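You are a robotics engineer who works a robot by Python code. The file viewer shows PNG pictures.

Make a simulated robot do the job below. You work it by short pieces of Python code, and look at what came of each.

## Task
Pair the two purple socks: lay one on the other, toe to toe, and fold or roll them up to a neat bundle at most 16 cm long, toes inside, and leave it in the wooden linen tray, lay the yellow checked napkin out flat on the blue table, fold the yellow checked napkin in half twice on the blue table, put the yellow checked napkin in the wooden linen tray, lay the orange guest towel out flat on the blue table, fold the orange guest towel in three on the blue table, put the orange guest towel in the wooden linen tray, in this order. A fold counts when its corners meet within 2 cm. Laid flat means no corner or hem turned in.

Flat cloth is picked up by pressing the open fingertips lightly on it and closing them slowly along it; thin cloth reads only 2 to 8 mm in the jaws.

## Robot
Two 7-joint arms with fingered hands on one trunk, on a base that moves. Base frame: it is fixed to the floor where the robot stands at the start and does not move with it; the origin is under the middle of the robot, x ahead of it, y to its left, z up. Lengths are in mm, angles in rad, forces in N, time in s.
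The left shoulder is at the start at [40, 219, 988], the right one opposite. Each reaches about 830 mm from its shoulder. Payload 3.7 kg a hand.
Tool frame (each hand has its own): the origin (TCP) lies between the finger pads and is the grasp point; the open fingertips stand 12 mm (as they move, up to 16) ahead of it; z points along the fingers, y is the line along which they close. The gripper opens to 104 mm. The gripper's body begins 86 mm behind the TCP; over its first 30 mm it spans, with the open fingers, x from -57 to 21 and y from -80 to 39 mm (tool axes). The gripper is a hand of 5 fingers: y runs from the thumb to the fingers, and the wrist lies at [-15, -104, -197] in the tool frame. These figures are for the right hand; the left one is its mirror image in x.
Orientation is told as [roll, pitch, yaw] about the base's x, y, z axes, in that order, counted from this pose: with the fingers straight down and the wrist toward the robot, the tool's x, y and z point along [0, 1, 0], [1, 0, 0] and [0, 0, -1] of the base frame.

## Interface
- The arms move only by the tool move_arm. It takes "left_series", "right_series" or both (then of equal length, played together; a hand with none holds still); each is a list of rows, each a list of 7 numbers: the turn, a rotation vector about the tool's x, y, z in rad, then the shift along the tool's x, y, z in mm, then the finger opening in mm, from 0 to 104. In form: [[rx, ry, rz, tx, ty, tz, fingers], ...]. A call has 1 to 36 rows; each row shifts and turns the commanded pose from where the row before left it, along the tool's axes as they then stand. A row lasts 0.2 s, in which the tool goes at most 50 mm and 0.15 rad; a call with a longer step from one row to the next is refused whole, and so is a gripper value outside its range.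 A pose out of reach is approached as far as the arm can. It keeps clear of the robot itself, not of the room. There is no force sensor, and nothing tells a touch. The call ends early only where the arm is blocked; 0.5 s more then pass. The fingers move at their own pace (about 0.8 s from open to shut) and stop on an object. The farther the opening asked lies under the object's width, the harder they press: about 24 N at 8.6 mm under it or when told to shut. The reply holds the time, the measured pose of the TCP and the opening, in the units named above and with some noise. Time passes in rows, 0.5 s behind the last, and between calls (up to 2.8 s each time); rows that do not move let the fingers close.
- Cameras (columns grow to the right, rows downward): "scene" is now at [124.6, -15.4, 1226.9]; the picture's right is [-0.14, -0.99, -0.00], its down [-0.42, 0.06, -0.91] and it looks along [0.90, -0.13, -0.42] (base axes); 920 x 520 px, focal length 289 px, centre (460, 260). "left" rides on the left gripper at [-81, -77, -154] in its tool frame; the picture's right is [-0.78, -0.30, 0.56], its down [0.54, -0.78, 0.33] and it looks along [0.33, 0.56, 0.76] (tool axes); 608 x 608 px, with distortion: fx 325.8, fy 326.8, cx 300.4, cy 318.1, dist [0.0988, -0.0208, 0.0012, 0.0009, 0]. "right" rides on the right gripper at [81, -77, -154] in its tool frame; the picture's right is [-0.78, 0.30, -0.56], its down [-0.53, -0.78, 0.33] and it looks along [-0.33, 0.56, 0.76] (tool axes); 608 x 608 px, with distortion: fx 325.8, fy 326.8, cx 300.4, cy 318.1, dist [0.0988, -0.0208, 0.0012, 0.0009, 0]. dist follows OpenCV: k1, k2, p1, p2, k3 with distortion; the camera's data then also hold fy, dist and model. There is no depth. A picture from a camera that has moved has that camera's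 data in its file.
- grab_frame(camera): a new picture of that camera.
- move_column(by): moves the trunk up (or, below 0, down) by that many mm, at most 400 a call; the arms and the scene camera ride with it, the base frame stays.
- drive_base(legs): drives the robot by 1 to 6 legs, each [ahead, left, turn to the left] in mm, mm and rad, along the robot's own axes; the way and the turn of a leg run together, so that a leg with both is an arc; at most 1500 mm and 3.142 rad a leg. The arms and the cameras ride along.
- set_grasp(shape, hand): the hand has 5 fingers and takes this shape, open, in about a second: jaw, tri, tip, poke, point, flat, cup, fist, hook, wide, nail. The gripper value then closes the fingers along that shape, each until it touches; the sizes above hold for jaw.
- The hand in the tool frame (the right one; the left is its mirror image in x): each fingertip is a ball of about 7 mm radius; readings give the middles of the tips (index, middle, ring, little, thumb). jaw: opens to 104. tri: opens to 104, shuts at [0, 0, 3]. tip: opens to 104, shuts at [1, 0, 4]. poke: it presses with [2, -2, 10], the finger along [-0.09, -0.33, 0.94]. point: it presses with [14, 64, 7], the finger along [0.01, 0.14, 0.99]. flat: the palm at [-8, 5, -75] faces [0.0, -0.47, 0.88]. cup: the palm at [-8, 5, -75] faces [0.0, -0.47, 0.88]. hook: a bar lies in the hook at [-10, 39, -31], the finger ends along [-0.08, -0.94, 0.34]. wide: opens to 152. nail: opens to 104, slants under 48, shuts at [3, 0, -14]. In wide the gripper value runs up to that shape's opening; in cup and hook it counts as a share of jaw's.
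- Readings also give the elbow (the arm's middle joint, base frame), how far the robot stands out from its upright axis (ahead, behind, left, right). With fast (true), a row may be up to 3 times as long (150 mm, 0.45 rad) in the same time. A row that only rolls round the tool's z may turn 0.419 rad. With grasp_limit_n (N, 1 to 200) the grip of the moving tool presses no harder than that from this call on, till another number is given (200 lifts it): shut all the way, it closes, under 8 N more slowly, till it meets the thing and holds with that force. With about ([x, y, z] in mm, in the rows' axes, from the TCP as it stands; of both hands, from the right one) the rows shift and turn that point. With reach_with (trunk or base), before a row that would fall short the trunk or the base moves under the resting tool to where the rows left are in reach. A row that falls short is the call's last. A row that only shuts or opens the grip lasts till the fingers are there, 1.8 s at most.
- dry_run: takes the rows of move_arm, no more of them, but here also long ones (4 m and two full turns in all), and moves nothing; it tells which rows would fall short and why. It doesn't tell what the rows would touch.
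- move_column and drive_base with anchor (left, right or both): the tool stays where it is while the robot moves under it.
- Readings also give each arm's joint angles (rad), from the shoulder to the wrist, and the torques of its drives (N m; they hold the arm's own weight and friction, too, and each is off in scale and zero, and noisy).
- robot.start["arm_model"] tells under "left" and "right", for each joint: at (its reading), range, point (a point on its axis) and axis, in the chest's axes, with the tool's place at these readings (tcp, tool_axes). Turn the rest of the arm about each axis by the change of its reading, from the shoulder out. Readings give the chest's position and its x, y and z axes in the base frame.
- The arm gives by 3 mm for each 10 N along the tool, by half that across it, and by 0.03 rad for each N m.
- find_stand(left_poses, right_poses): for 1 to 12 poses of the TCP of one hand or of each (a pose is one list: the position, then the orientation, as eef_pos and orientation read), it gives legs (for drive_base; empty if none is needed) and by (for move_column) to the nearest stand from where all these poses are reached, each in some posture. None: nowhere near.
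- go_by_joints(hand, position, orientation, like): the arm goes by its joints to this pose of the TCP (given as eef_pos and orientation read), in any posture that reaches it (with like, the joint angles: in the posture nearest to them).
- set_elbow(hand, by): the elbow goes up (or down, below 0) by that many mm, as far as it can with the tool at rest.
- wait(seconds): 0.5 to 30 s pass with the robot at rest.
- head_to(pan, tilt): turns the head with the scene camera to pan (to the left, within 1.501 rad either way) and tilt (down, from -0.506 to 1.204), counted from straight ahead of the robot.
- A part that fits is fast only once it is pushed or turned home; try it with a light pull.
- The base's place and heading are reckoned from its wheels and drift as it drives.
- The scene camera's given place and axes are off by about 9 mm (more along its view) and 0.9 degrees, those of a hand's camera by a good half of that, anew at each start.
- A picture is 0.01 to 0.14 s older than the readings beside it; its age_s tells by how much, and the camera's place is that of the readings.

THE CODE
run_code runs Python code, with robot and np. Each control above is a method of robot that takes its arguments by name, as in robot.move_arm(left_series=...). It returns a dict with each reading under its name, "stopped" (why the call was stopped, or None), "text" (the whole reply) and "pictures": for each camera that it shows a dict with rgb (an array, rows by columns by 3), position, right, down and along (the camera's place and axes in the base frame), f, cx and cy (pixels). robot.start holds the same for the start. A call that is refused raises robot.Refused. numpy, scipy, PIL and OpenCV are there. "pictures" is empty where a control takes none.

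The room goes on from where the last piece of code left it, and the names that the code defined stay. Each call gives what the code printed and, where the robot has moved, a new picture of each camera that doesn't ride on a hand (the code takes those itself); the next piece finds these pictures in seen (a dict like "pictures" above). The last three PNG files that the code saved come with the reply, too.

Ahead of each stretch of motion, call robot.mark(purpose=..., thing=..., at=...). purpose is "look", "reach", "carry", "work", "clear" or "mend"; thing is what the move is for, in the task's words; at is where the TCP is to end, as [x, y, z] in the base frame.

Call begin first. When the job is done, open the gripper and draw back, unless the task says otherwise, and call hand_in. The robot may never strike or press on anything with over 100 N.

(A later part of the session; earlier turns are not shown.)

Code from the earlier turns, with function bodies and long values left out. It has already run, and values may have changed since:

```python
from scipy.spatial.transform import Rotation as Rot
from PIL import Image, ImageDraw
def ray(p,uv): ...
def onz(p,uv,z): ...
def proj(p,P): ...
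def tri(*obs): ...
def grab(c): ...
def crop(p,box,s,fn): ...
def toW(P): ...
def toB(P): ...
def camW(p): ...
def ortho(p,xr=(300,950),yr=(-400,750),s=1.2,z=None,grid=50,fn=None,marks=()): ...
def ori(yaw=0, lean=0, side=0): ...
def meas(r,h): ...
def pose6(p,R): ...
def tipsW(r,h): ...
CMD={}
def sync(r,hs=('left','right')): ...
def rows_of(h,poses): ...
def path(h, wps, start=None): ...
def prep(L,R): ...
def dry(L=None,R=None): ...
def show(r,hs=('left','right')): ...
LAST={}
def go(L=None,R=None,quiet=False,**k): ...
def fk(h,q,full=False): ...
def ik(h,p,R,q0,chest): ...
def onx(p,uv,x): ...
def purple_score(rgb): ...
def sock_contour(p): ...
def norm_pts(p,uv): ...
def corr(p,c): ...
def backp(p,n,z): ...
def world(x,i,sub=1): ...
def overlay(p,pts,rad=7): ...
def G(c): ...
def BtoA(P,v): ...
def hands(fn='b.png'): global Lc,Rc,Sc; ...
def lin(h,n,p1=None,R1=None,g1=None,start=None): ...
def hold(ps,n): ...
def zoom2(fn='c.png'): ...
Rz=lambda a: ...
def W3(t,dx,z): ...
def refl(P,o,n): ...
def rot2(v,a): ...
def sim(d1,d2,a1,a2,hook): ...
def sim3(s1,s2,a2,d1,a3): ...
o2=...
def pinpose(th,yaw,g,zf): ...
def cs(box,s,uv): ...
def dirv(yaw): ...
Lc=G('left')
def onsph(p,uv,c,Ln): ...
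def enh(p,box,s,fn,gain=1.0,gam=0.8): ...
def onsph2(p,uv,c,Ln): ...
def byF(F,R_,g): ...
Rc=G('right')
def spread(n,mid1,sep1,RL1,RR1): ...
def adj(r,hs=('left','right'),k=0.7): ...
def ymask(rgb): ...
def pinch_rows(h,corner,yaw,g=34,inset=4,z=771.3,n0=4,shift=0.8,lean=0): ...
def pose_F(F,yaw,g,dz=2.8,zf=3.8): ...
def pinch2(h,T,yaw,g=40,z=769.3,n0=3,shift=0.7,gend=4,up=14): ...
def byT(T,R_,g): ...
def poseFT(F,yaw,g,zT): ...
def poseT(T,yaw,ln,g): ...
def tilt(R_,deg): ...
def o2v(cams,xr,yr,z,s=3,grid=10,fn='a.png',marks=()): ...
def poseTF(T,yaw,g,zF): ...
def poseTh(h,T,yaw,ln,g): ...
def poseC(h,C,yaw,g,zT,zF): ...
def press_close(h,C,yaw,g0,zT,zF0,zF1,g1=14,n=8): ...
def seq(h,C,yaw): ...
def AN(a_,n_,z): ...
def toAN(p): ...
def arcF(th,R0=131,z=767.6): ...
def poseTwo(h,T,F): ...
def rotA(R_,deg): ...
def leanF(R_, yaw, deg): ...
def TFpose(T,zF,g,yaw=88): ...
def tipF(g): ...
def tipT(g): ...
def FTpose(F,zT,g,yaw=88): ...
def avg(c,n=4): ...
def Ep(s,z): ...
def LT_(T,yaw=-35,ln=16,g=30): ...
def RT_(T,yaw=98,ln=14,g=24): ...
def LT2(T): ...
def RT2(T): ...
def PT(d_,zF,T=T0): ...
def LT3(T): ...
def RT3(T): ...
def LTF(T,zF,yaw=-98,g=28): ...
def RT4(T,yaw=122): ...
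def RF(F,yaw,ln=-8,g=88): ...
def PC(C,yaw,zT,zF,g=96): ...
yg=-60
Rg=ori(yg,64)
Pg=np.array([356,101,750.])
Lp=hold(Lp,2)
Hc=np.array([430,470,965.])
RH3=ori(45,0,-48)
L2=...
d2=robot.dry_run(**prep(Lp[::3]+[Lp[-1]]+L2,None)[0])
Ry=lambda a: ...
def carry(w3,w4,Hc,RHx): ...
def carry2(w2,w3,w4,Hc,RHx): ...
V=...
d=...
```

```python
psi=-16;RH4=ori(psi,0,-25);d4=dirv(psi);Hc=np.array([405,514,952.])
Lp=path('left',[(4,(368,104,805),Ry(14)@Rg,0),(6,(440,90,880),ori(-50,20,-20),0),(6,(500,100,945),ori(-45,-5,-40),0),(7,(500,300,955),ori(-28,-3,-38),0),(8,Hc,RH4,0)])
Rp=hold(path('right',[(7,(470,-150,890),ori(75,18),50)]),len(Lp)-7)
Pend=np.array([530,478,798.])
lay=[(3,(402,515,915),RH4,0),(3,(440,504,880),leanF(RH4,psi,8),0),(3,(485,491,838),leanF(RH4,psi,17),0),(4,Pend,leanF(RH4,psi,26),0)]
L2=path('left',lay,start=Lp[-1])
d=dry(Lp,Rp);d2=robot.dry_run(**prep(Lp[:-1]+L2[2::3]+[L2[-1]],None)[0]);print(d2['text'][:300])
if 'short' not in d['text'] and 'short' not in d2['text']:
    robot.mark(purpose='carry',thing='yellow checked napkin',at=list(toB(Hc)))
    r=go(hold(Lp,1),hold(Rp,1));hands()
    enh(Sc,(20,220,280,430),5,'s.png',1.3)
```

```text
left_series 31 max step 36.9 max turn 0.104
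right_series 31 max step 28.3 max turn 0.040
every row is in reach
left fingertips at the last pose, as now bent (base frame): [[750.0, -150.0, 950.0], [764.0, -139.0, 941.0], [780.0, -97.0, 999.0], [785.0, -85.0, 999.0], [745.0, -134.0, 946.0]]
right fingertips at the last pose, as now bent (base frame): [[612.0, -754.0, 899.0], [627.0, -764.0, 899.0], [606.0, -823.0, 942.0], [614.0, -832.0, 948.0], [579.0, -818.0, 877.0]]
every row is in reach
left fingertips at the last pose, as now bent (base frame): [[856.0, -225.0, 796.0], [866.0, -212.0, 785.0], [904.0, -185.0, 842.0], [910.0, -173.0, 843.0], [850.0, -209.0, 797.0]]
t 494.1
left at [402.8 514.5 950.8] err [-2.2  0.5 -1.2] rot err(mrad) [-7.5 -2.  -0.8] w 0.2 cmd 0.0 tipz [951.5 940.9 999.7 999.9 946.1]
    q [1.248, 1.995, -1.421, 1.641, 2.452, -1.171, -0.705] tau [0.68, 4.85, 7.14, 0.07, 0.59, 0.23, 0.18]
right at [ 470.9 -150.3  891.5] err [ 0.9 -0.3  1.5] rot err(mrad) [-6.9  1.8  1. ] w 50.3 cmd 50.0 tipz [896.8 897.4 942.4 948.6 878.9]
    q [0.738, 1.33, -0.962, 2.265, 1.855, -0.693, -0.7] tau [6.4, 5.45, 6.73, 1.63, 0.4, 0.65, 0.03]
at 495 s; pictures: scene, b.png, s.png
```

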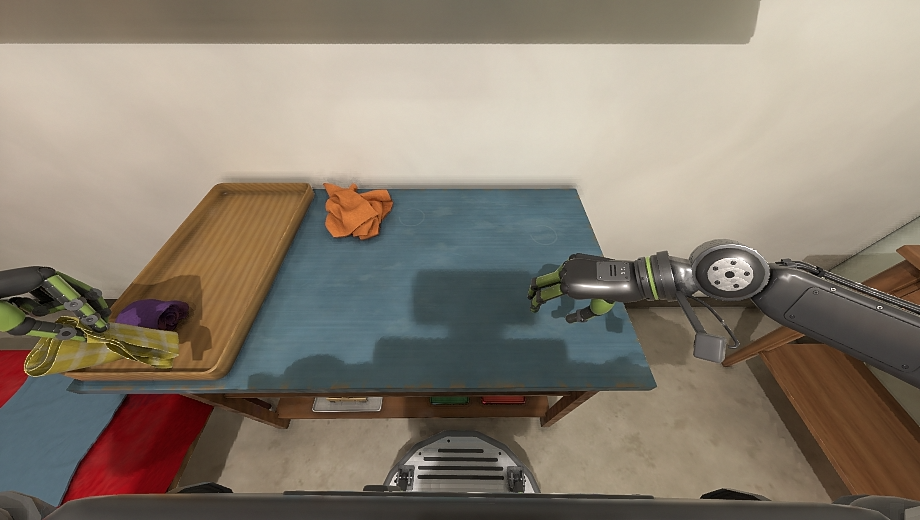

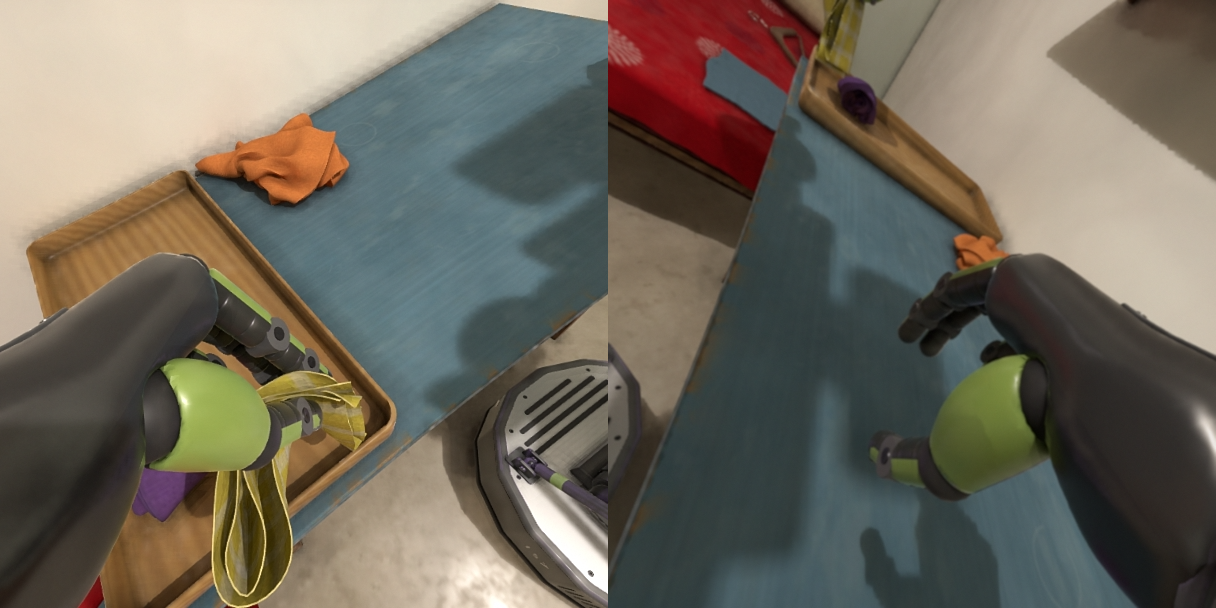

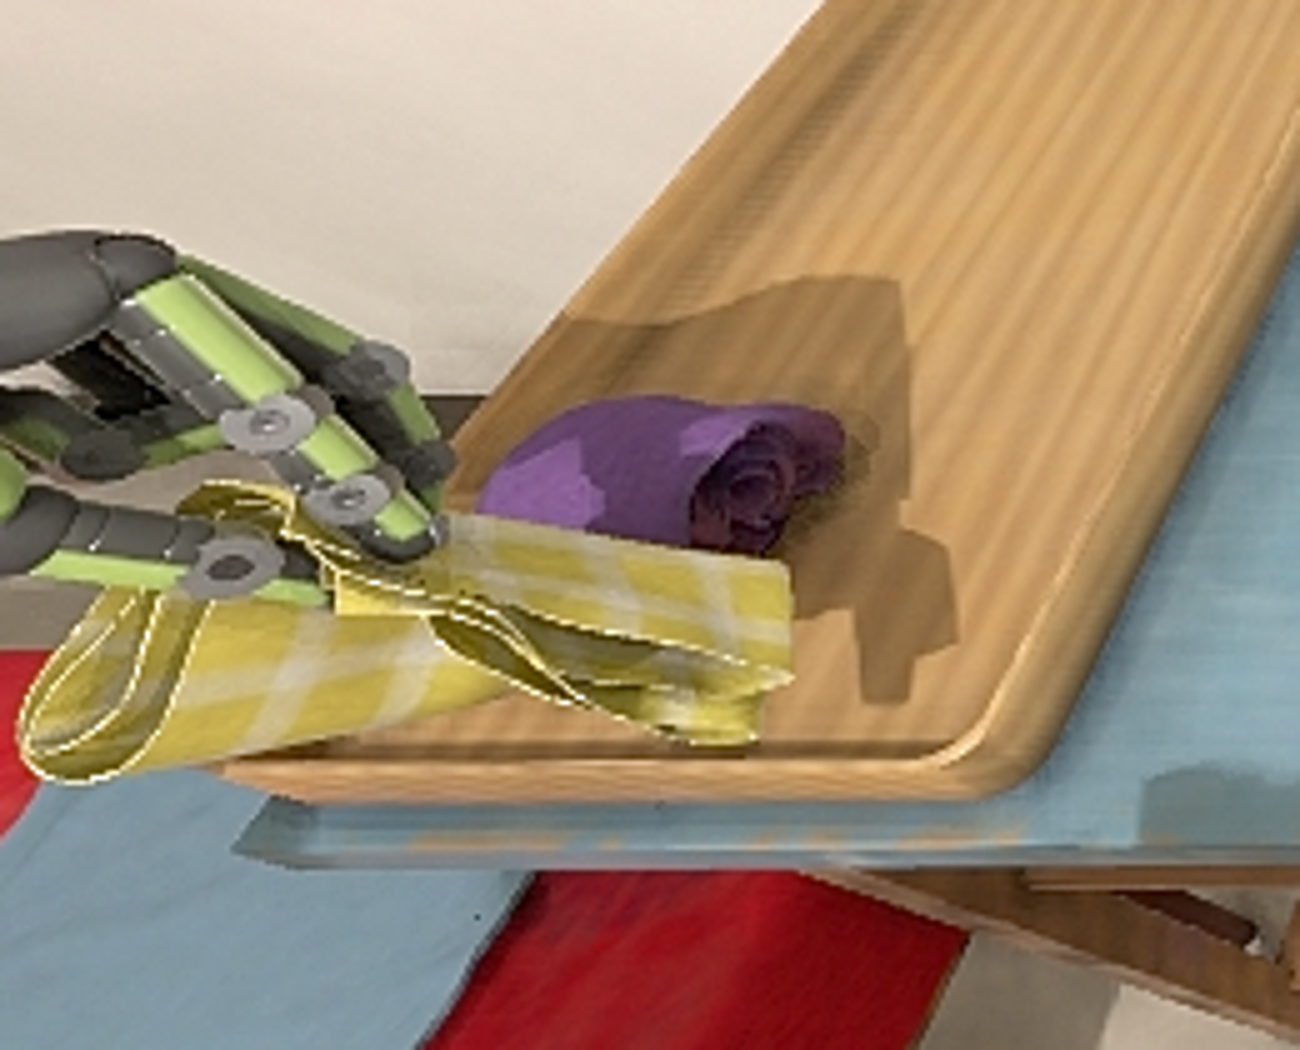

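```python
enh(Lc,(120,360,410,608),4,'a.png',1.3)
enh(Rc,(190,0,290,130),8,'c.png',1.8)
P0=meas(r,'left')[0]
bs=(20,220,280,430)
for nm,a,b in [('crest end',(238,607),(45,765))]:
    X,e=tri((Lc,a),(Sc,cs(bs,5,b)));v=X-P0;print(nm,X.round(),e,'fwd %.0f side %.0f down %.0f len %.0f'%(v@d4,v@dirv(psi+90),-v[2],np.linalg.norm(v)))
for nm,a,b in [('fold end1',(364,432),(790,565)),('fold end1b',(364,432),(790,680)),('fold end2',(352,449),(755,742))]:
    X,e=tri((Lc,a),(Sc,cs(bs,5,b)));v=X-P0;print(nm,X.round(),e,'fwd %.0f side %.0f down %.0f len %.0f'%(v@d4,v@dirv(psi+90),-v[2],np.linalg.norm(v)))
```

```text
crest end [352. 591. 921.] [0.9, 0.9] fwd -70 side 59 down 30 len 96
fold end1 [411. 483. 865.] [24.7, 24.7] fwd 16 side -28 down 86 len 92
fold end1b [399. 484. 839.] [7.7, 7.7] fwd 5 side -30 down 111 len 116
fold end2 [390. 499. 823.] [0.9, 0.9] fwd -8 side -18 down 128 len 129
at 495 s; pictures: a.png, c.png
```

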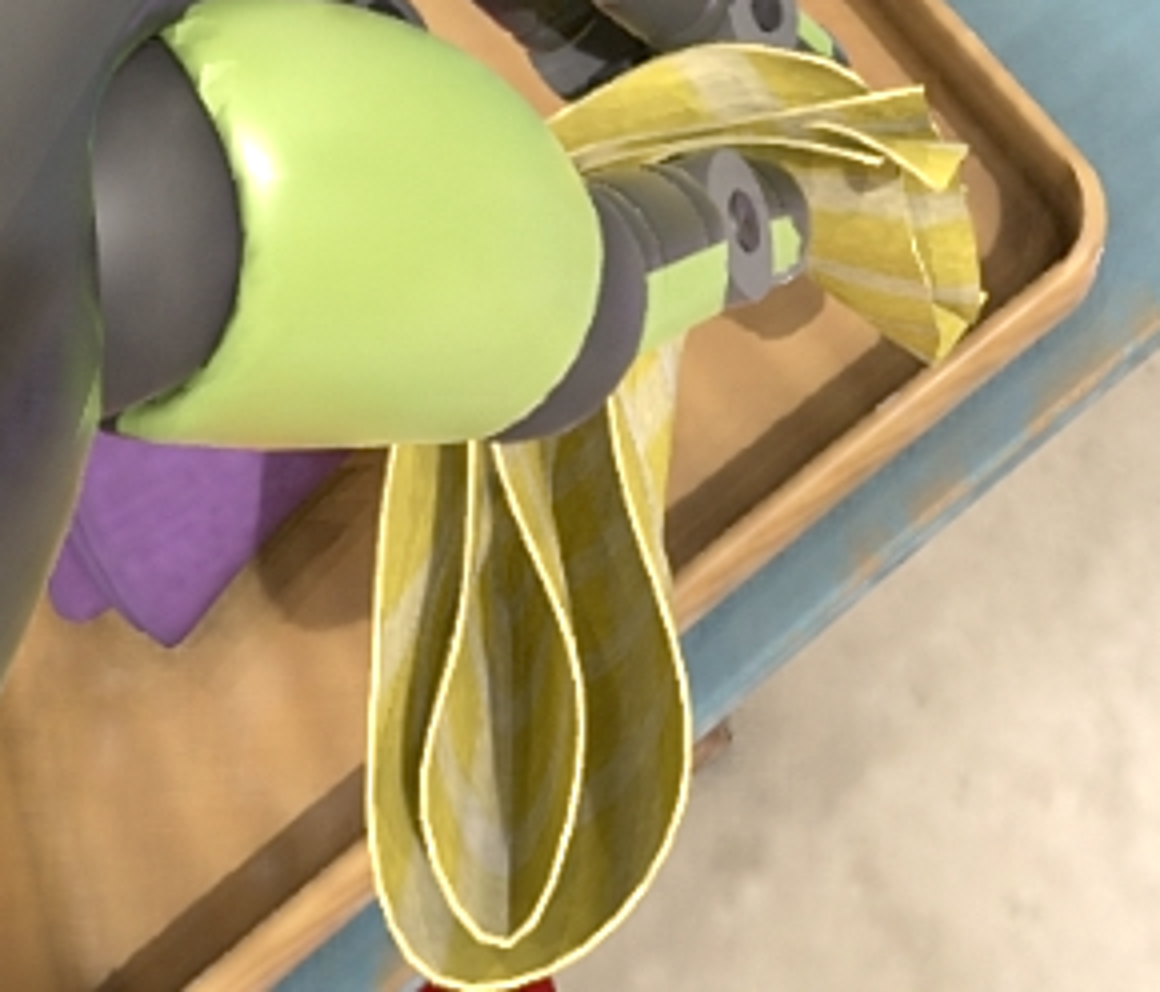

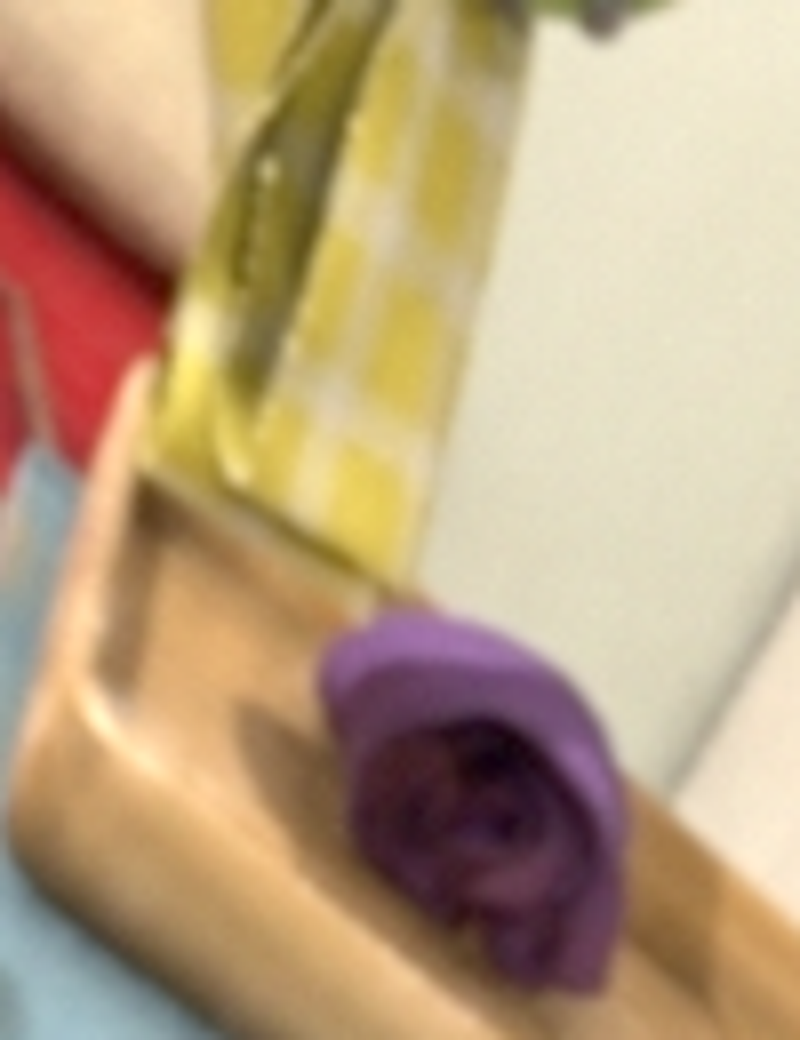

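```python
br=(190,0,290,130)
X,e=tri((Rc,cs(br,8,(405,588))),(Sc,cs(bs,5,(790,567))));v=X-P0;print('closed',X.round(),e,'fwd %.0f side %.0f down %.0f len %.0f'%(v@d4,v@dirv(psi+90),-v[2],np.linalg.norm(v)))
print('socks far tip',tri((Rc,cs(br,8,(590,990))),(Sc,cs(bs,5,(845,445)))))
print('tray corner',[onz(Lc,uv,795).round() for uv in [(388,410),(300,305),(330,463)]],[onz(Lc,uv,767).round() for uv in [(368,412),(330,455)]])
o2([Lc,Sc],(370,620),(420,680),767,s=3,grid=20)
```

```text
closed [445. 505. 844.] [0.0, 0.0] fwd 43 side 3 down 107 len 116
socks far tip (array([534.7, 584.9, 778.1]), [4.9, 4.9])
tray corner [array([402., 448., 795.]), array([558., 447., 795.]), array([397., 520., 795.])] [array([418., 459., 767.]), array([407., 516., 767.])]
at 495 s; pictures: a.png
```

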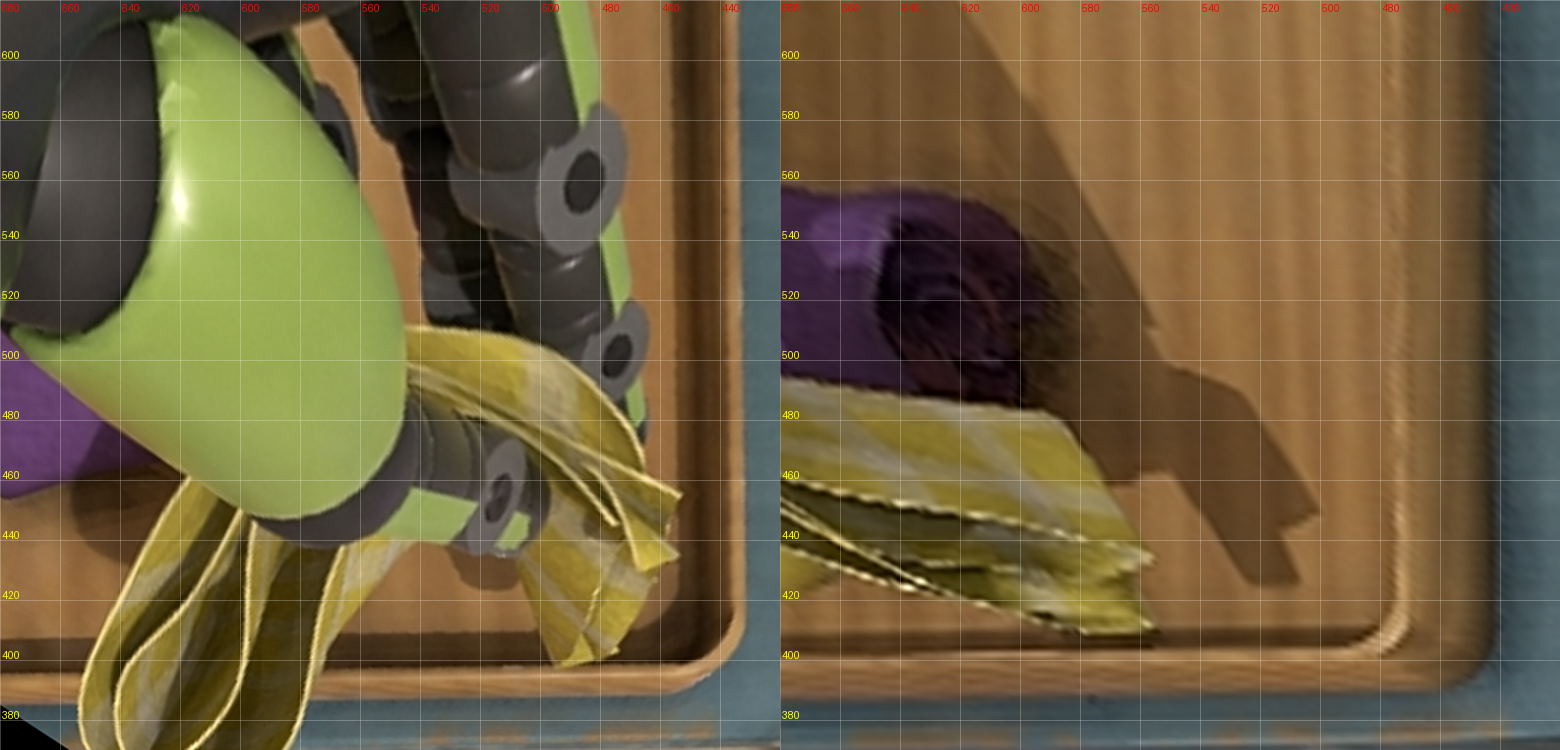

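```python
psi=-42;RH5=ori(psi,0,-52);d4=dirv(psi);Hc=np.array([425,575,958.])
Lp=hold(path('left',[(7,Hc,RH5,0)]),3)
d=dry(Lp,None)
if 'short' not in d['text']:
    robot.mark(purpose='carry',thing='yellow checked napkin',at=list(toB(Hc)))
    r=go(Lp,None);hands()
    enh(Sc,(0,220,260,430),5,'s.png',1.3)
    enh(Rc,(180,0,290,130),8,'c.png',1.8)
```

```text
left_series 10 max step 11.7 max turn 0.093
left hand would fall short: row 6, 7 (row 6: joint 6 at its end (1 is at the shoulder); short by 3.0 mm and 0.035 rad; no clear posture reaches the last pose from here; it does with the base 71.0 mm ahead and 71.0 to the left; it does with the tool turned by [0.384, -0.209, -0.297] rad about the base axes; with reach_with the robot looks for a place from which the rows are in reach)
left fingertips at the last pose, as now bent (base frame): [[785.0, -95.0, 961.0], [798.0, -92.0, 943.0], [850.0, -53.0, 977.0], [859.0, -46.0, 970.0], [786.0, -81.0, 951.0]]
at 498 s; pictures: scene
```

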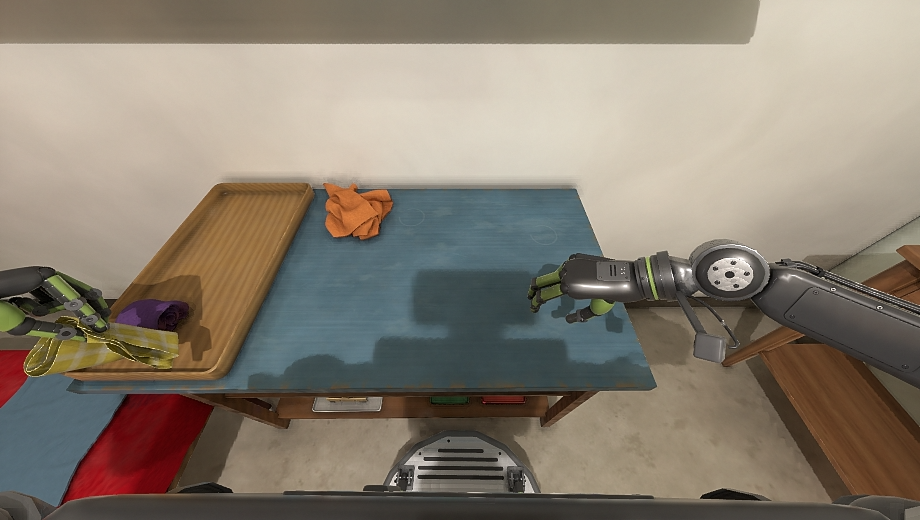

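```python
robot.mark(purpose='carry',thing='yellow checked napkin',at=list(toB(CMD['left'][0])))
r=robot.drive_base(legs=[[0,200,0]],anchor='left');LAST['r']=r
print(r['stopped'],r['text'][:900])
print(meas(r,'left'),meas(r,'right'))
```

```text
None t: 502.2
left_eef_pos: [754.1, -142.2, 951.2]
left_orientation: [-0.445, -0.005, -0.612]
left_width: 0.2
left_shape: tri
left_fingertips: [[-10.0, 0.9, 4.0], [11.2, 4.6, 5.7], [25.1, -3.4, -66.0], [36.3, -5.9, -71.6], [2.7, -11.0, 3.9]]
left_joint angles: [1.08, 2.068, -1.264, 2.365, 2.168, -0.677, -0.115]
left_joint torques: [0.87, 5.81, 5.6, 0.04, 0.2, 0.36, 0.06]
left_elbow: [486.5, 156.1, 1193.7]
right_eef_pos: [664.5, -602.2, 891.7]
right_orientation: [-0.002, -0.307, 0.976]
right_width: 50.3
right_shape: tri
right_fingertips: [[8.9, 32.2, 4.6], [-9.1, 32.0, 4.0], [-25.4, -6.7, -55.5], [-36.5, -8.7, -62.7], [0.2, -32.8, 2.8]]
right_joint angles: [0.738, 1.33, -0.962, 2.265, 1.855, -0.693, -0.7]
right_joint torques: [5.5, 5.45, 6.47, 1.39, 0.38, 0.56, 0.05]
right_elbow: [329.7, -882.7, 1068.1]
trunk travel left (down, up): [-363.0, 108.0]
robot x, y, heading: [392.2, -348.5, -0.334]

(array([405. , 513.1, 951.2]), array([[ 0.2,  1. , -0.1],
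       [ 0.9, -0.3, -0.4],
       [-0.4,  0. , -0.9]]), 0.2) (array([471.1,  49.2, 891.7]), array([[-1. ,  0.2,  0.1],
       [ 0.3,  0.9,  0.3],
       [-0. ,  0.3, -1. ]]), 50.3)
at 502 s; pictures: scene
```

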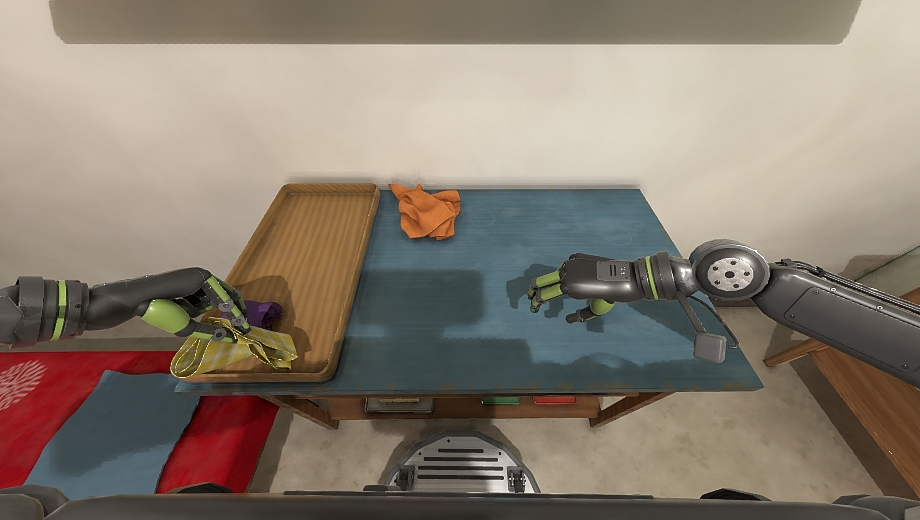

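```python
p,R_,g_=CMD['right'];CMD['right']=(p+[0,199.6,0],R_,g_)
Lp=hold(path('left',[(7,Hc,RH5,0)]),3)
Pend=np.array([526,484,799.])
lay=[(3,(440,562,922),leanF(RH5,psi,4),0),(3,(468,536,882),leanF(RH5,psi,10),0),(3,(498,509,838),leanF(RH5,psi,18),0),(4,Pend,leanF(RH5,psi,26),0)]
d=dry(Lp+path('left',lay,start=Lp[-1]),None)
if 'short' not in d['text']:
    robot.mark(purpose='carry',thing='yellow checked napkin',at=list(toB(Hc)))
    r=go(Lp,None);hands()
    enh(Sc,(110,220,370,430),5,'s.png',1.3)
```

```text
left_series 23 max step 20.9 max turn 0.093
every row is in reach
left fingertips at the last pose, as now bent (base frame): [[852.0, -219.0, 802.0], [861.0, -209.0, 784.0], [920.0, -183.0, 818.0], [928.0, -174.0, 813.0], [852.0, -201.0, 798.0]]
t 507.3
left at [424.9 573.4 955.9] err [-0.1 -1.6 -2.1] rot err(mrad) [-7.2 -2.9 -2. ] w 0.2 cmd 0.0 tipz [961.4 943.6 976.5 971.1 951.3]
    q [1.157, 1.632, -1.381, 1.6, 2.663, -1.468, -0.639] tau [6.05, 6.57, 6.51, 0.5, 0.86, -0.17, 0.14]
at 508 s; pictures: scene, b.png, s.png
```

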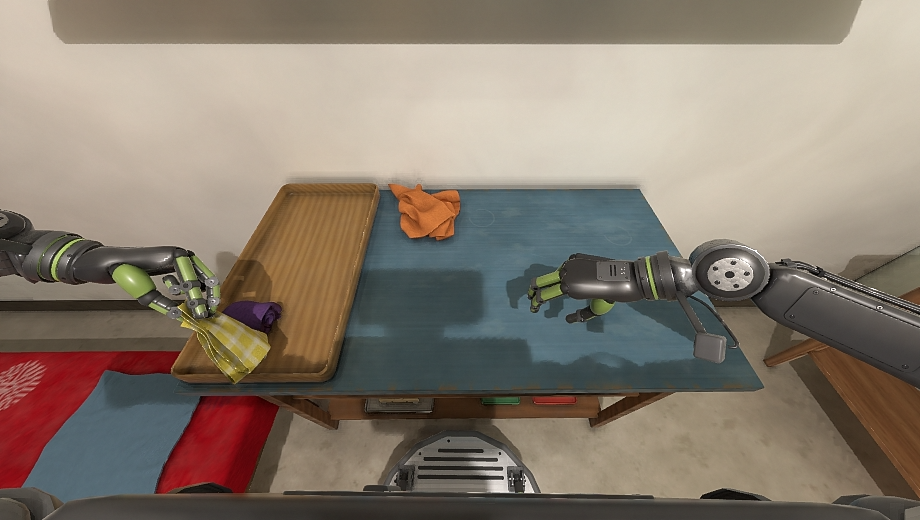

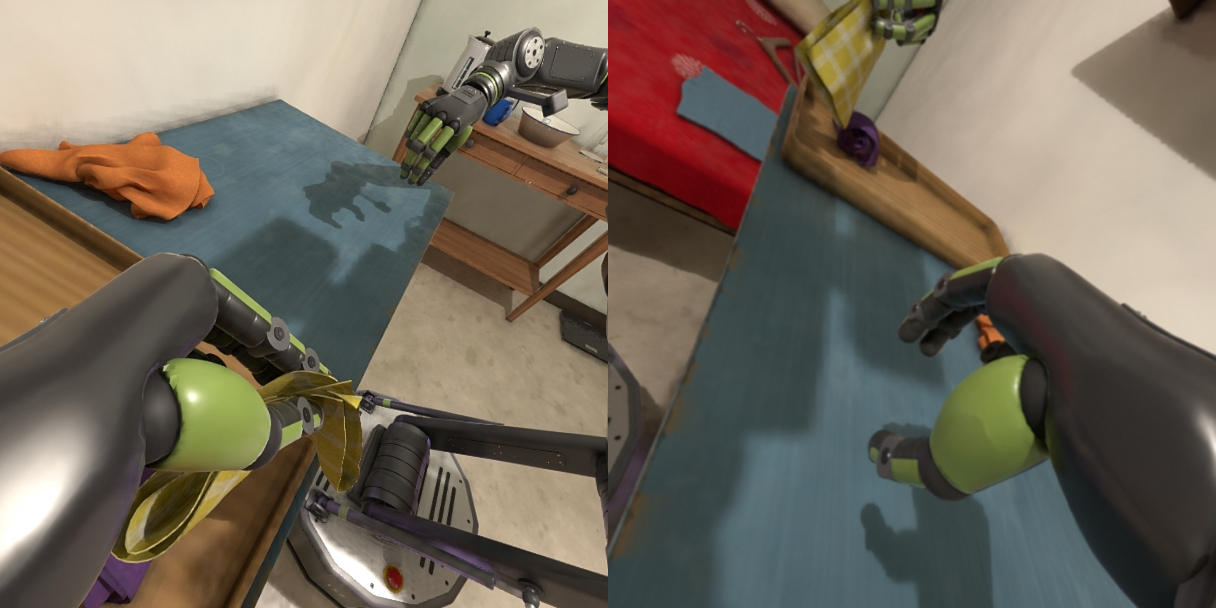

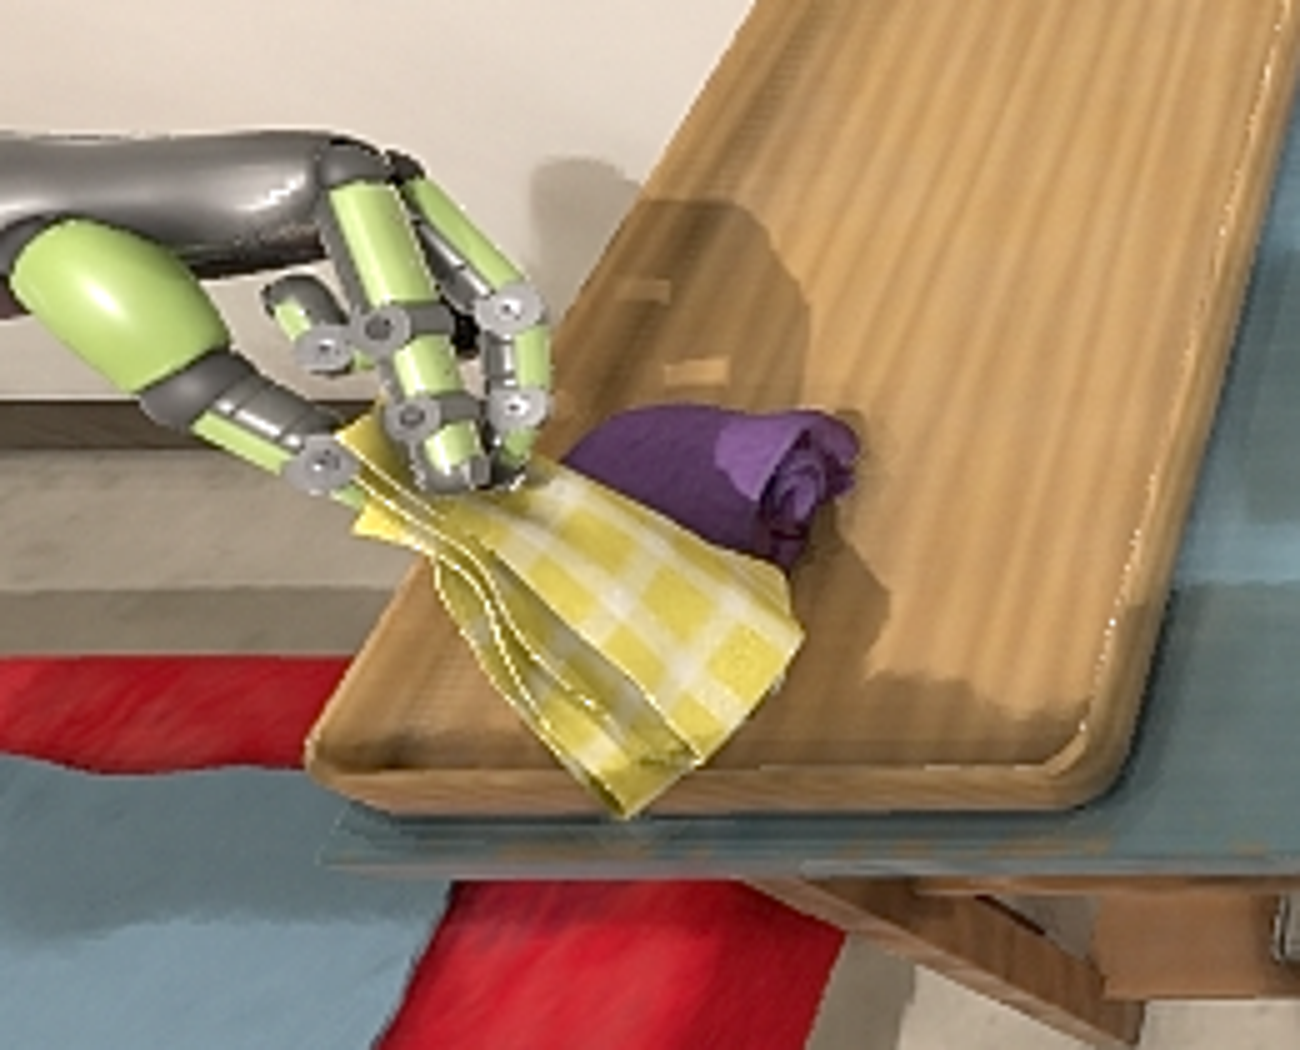

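```python
hands()
print(CMD['left'][0],CMD['left'][2], CMD['right'][0])
print(lay)
```

```text
[425. 575. 958.] 0.0 [470.   49.6 890. ]
[(3, (440, 562, 922), array([[ 0.4,  0.7, -0.6],
       [ 0.5, -0.7, -0.6],
       [-0.8, -0.1, -0.6]]), 0), (3, (468, 536, 882), array([[ 0.3,  0.7, -0.6],
       [ 0.5, -0.7, -0.5],
       [-0.8, -0.2, -0.6]]), 0), (3, (498, 509, 838), array([[ 0.2,  0.7, -0.7],
       [ 0.6, -0.6, -0.5],
       [-0.7, -0.3, -0.6]]), 0), (4, array([526., 484., 799.]), array([[ 0.2,  0.7, -0.7],
       [ 0.7, -0.6, -0.4],
       [-0.7, -0.4, -0.6]]), 0)]
at 511 s; pictures: b.png
```

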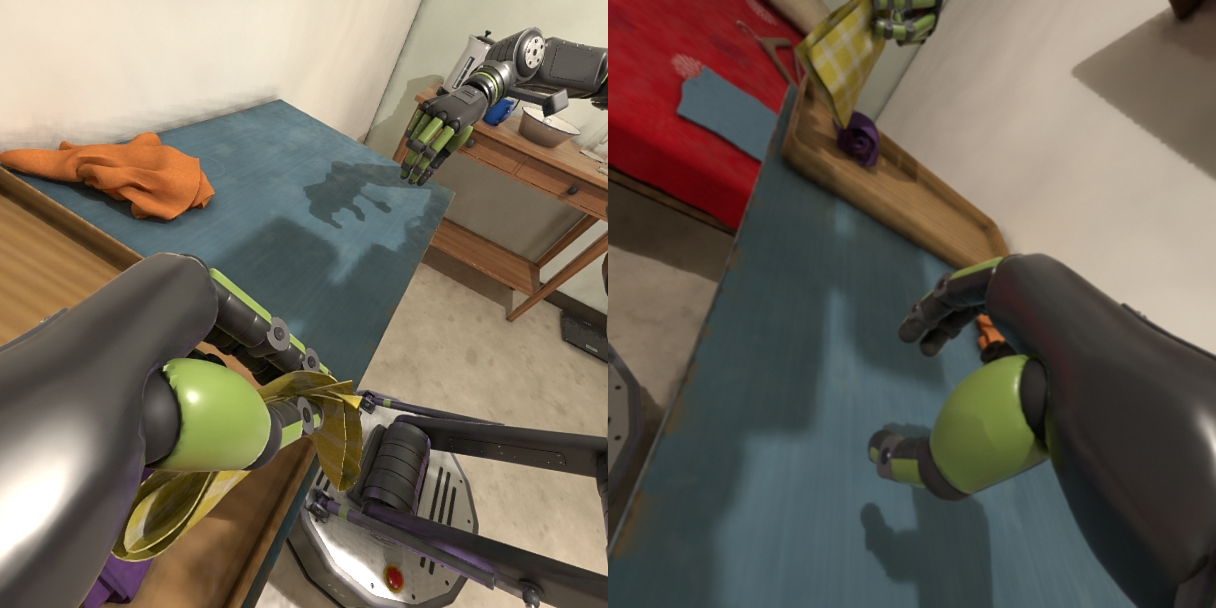

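```python
enh(Rc,(170,0,350,180),5,'a.png',1.3)
enh(Sc,(190,200,370,380),5,'c.png',1.2)
Image.fromarray(Sc['rgb']).save('b.png')
print(tri((Rc,(237,127)),(Sc,(266,335))))
```

```text
(array([460.5, 572.3, 809. ]), [0.9, 0.9])
at 511 s; pictures: a.png, c.png, b.png
```

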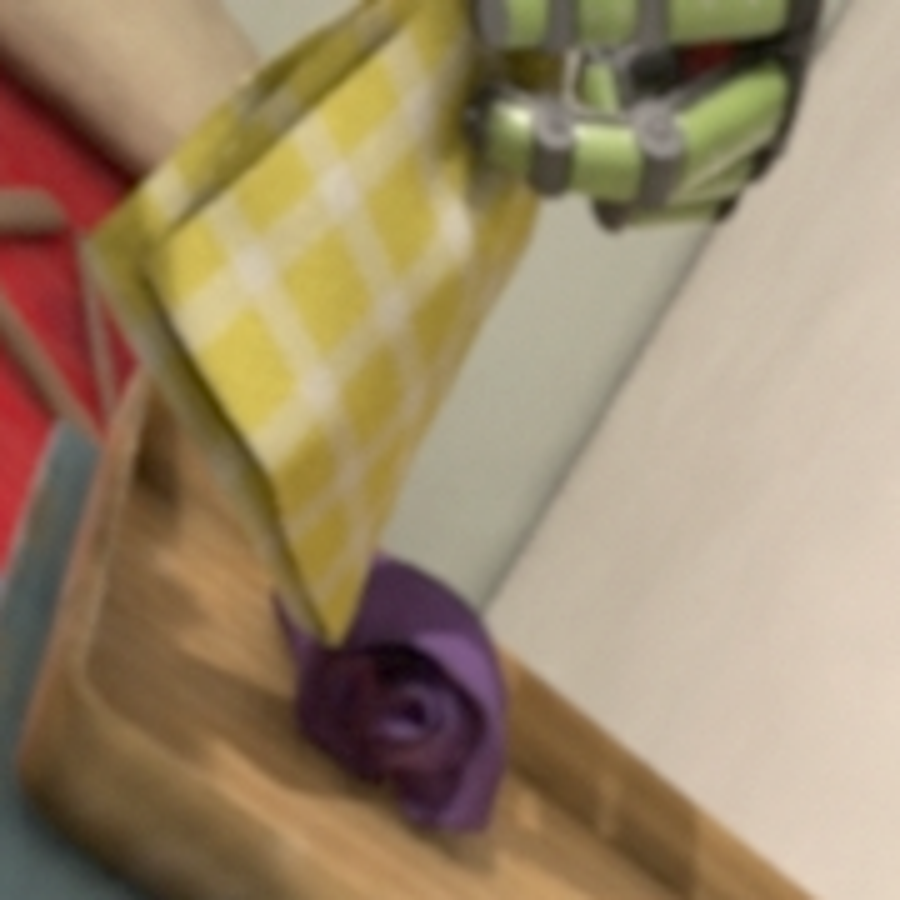

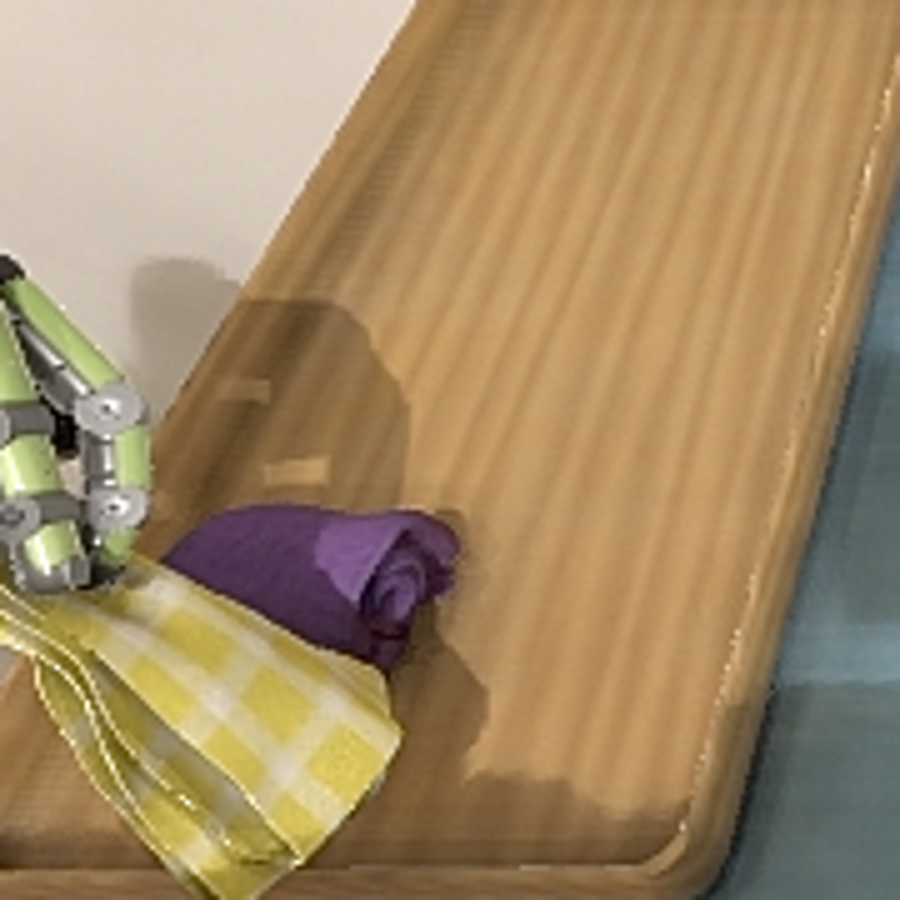

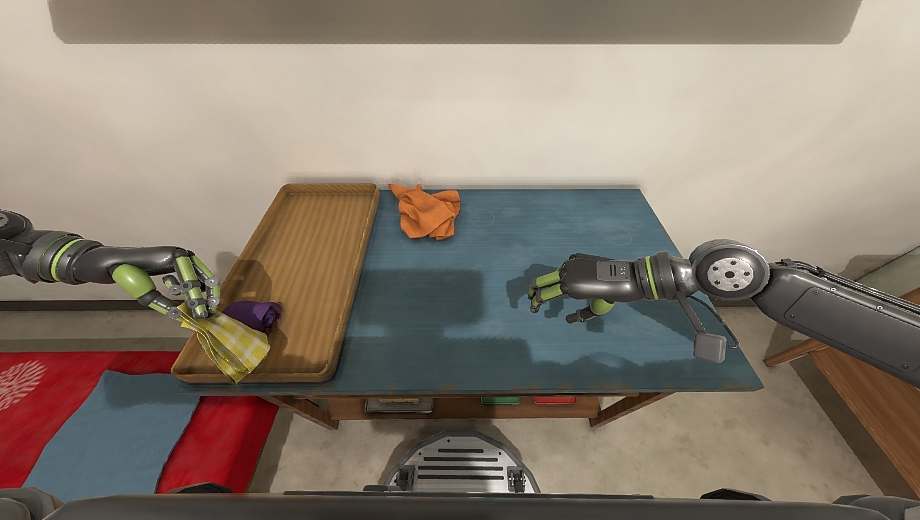

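```python
print(tri((Rc,cs((170,0),5,(338,645))),(Sc,cs((190,200),5,(402,738)))))
print(tri((Rc,cs((170,0),5,(90,242))),(Sc,(237,383))))
print(tri((Rc,cs((170,0),5,(150,265))),(Sc,cs((190,200),5,(295,860)))))
for P in [(445,565,800)]:
    print(proj(Lc,P))
enh(Lc,(60,340,400,608),3,'a.png',1.3)
# sock outline
for uv in [(455,560),(380,670),(170,555),(270,505),(430,512)]:
    print(uv,onz(Sc,cs((190,200),5,uv),790))
for uv in [(480,830),(300,700),(380,555)]:
    print(uv,onz(Rc,cs((170,0),5,uv),770),onz(Rc,cs((170,0),5,uv),810))
```

```text
(array([449. , 556.4, 808.5]), [12.6, 12.6])
(array([359.6, 547.7, 859.1]), [0.0, 0.0])
(array([373.4, 530. , 869.1]), [0.3, 0.3])
[[239.3 452.7]]
(455, 560) [518.2 576.1 790. ]
(380, 670) [469.9 586.4 790. ]
(170, 555) [519.2 694.3 790. ]
(270, 505) [543.2 664.3 790. ]
(430, 512) [540.6 595.5 790. ]
(480, 830) [546.7 615.  770. ] [516.8 507.5 810. ]
(300, 700) [468.  611.9 770. ] [450.9 504.9 810. ]
(380, 555) [499.1 809.1 770. ] [476.9 669.9 810. ]
at 511 s; pictures: a.png
```

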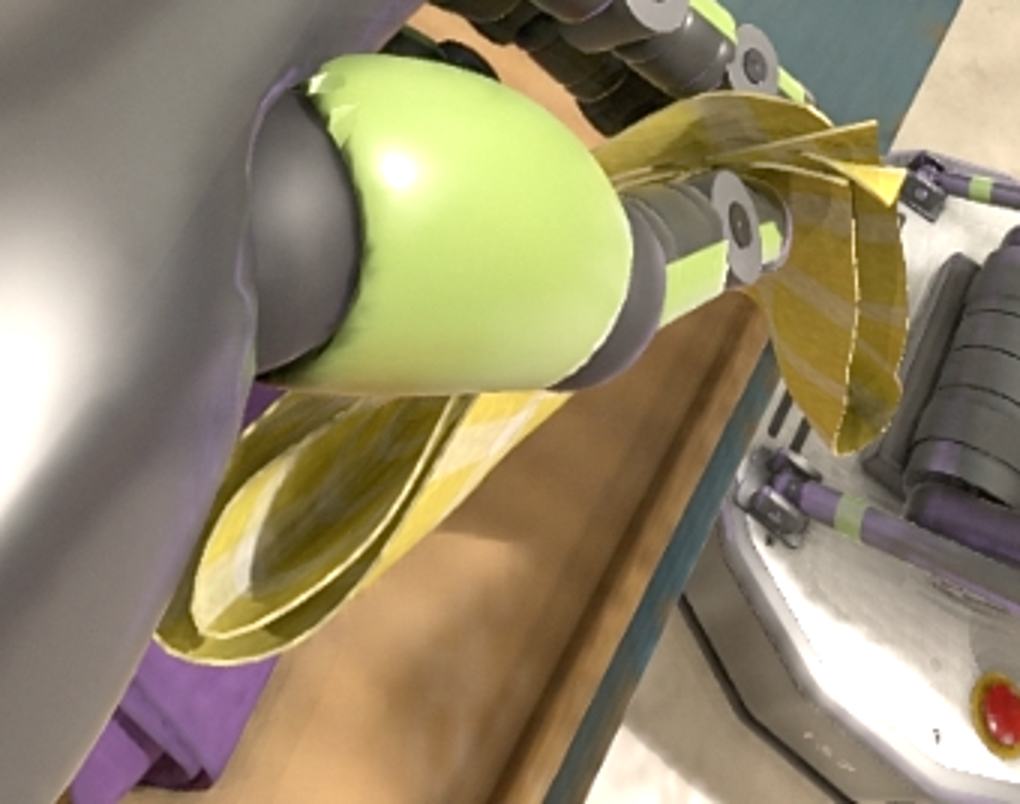

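```python
wp=[(5,(403,586,927),leanF(RH5,psi,8),0)]
L=path('left',wp)
lay2=[(3,(437,570,915),leanF(RH5,psi,10),0),(3,(477,538,893),leanF(RH5,psi,14),0),(3,(515,509,848),leanF(RH5,psi,20),0),(4,(539,485,799),leanF(RH5,psi,26),0)]
d=dry(L+path('left',lay2,start=L[-1]),None);print(d['text'][:300])
assert 'short' not in d['text']
robot.mark(purpose='carry',thing='yellow checked napkin',at=list(toB(np.array([539,485,799.]))))
r=go(L)
hands()
enh(Rc,(170,0,350,180),5,'a.png',1.3)
enh(Sc,(190,230,370,410),5,'c.png',1.2)
```

```text
left_series 18 max step 23.6 max turn 0.035
every row is in reach
left fingertips at the last pose, as now bent (base frame): [[864.0, -222.0, 802.0], [874.0, -212.0, 784.0], [933.0, -186.0, 818.0], [940.0, -177.0, 813.0], [864.0, -204.0, 798.0]]
every row is in reach
left fingertips at the last pose, as now bent (base frame): [[864.0, -222.0, 802.0], [874.0, -212.0, 784.0], [933.0, -186.0, 818.0], [940.0, -177.0, 813.0], [864.0, -204.0, 798.0]]
t 515.3
left at [404.1 584.8 925.8] err [ 1.1 -1.2 -1.2] rot err(mrad) [-7.  -1.3  5.6] w 0.2 cmd 0.0 tipz [931.1 913.  946.6 941.6 922.8]
    q [1.114, 1.649, -1.401, 1.616, 2.567, -1.464, -0.595] tau [4.87, 5.73, 6.76, -0.19, 0.75, -0.4, 0.12]
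at 516 s; pictures: scene, b.png, a.png, c.png
```

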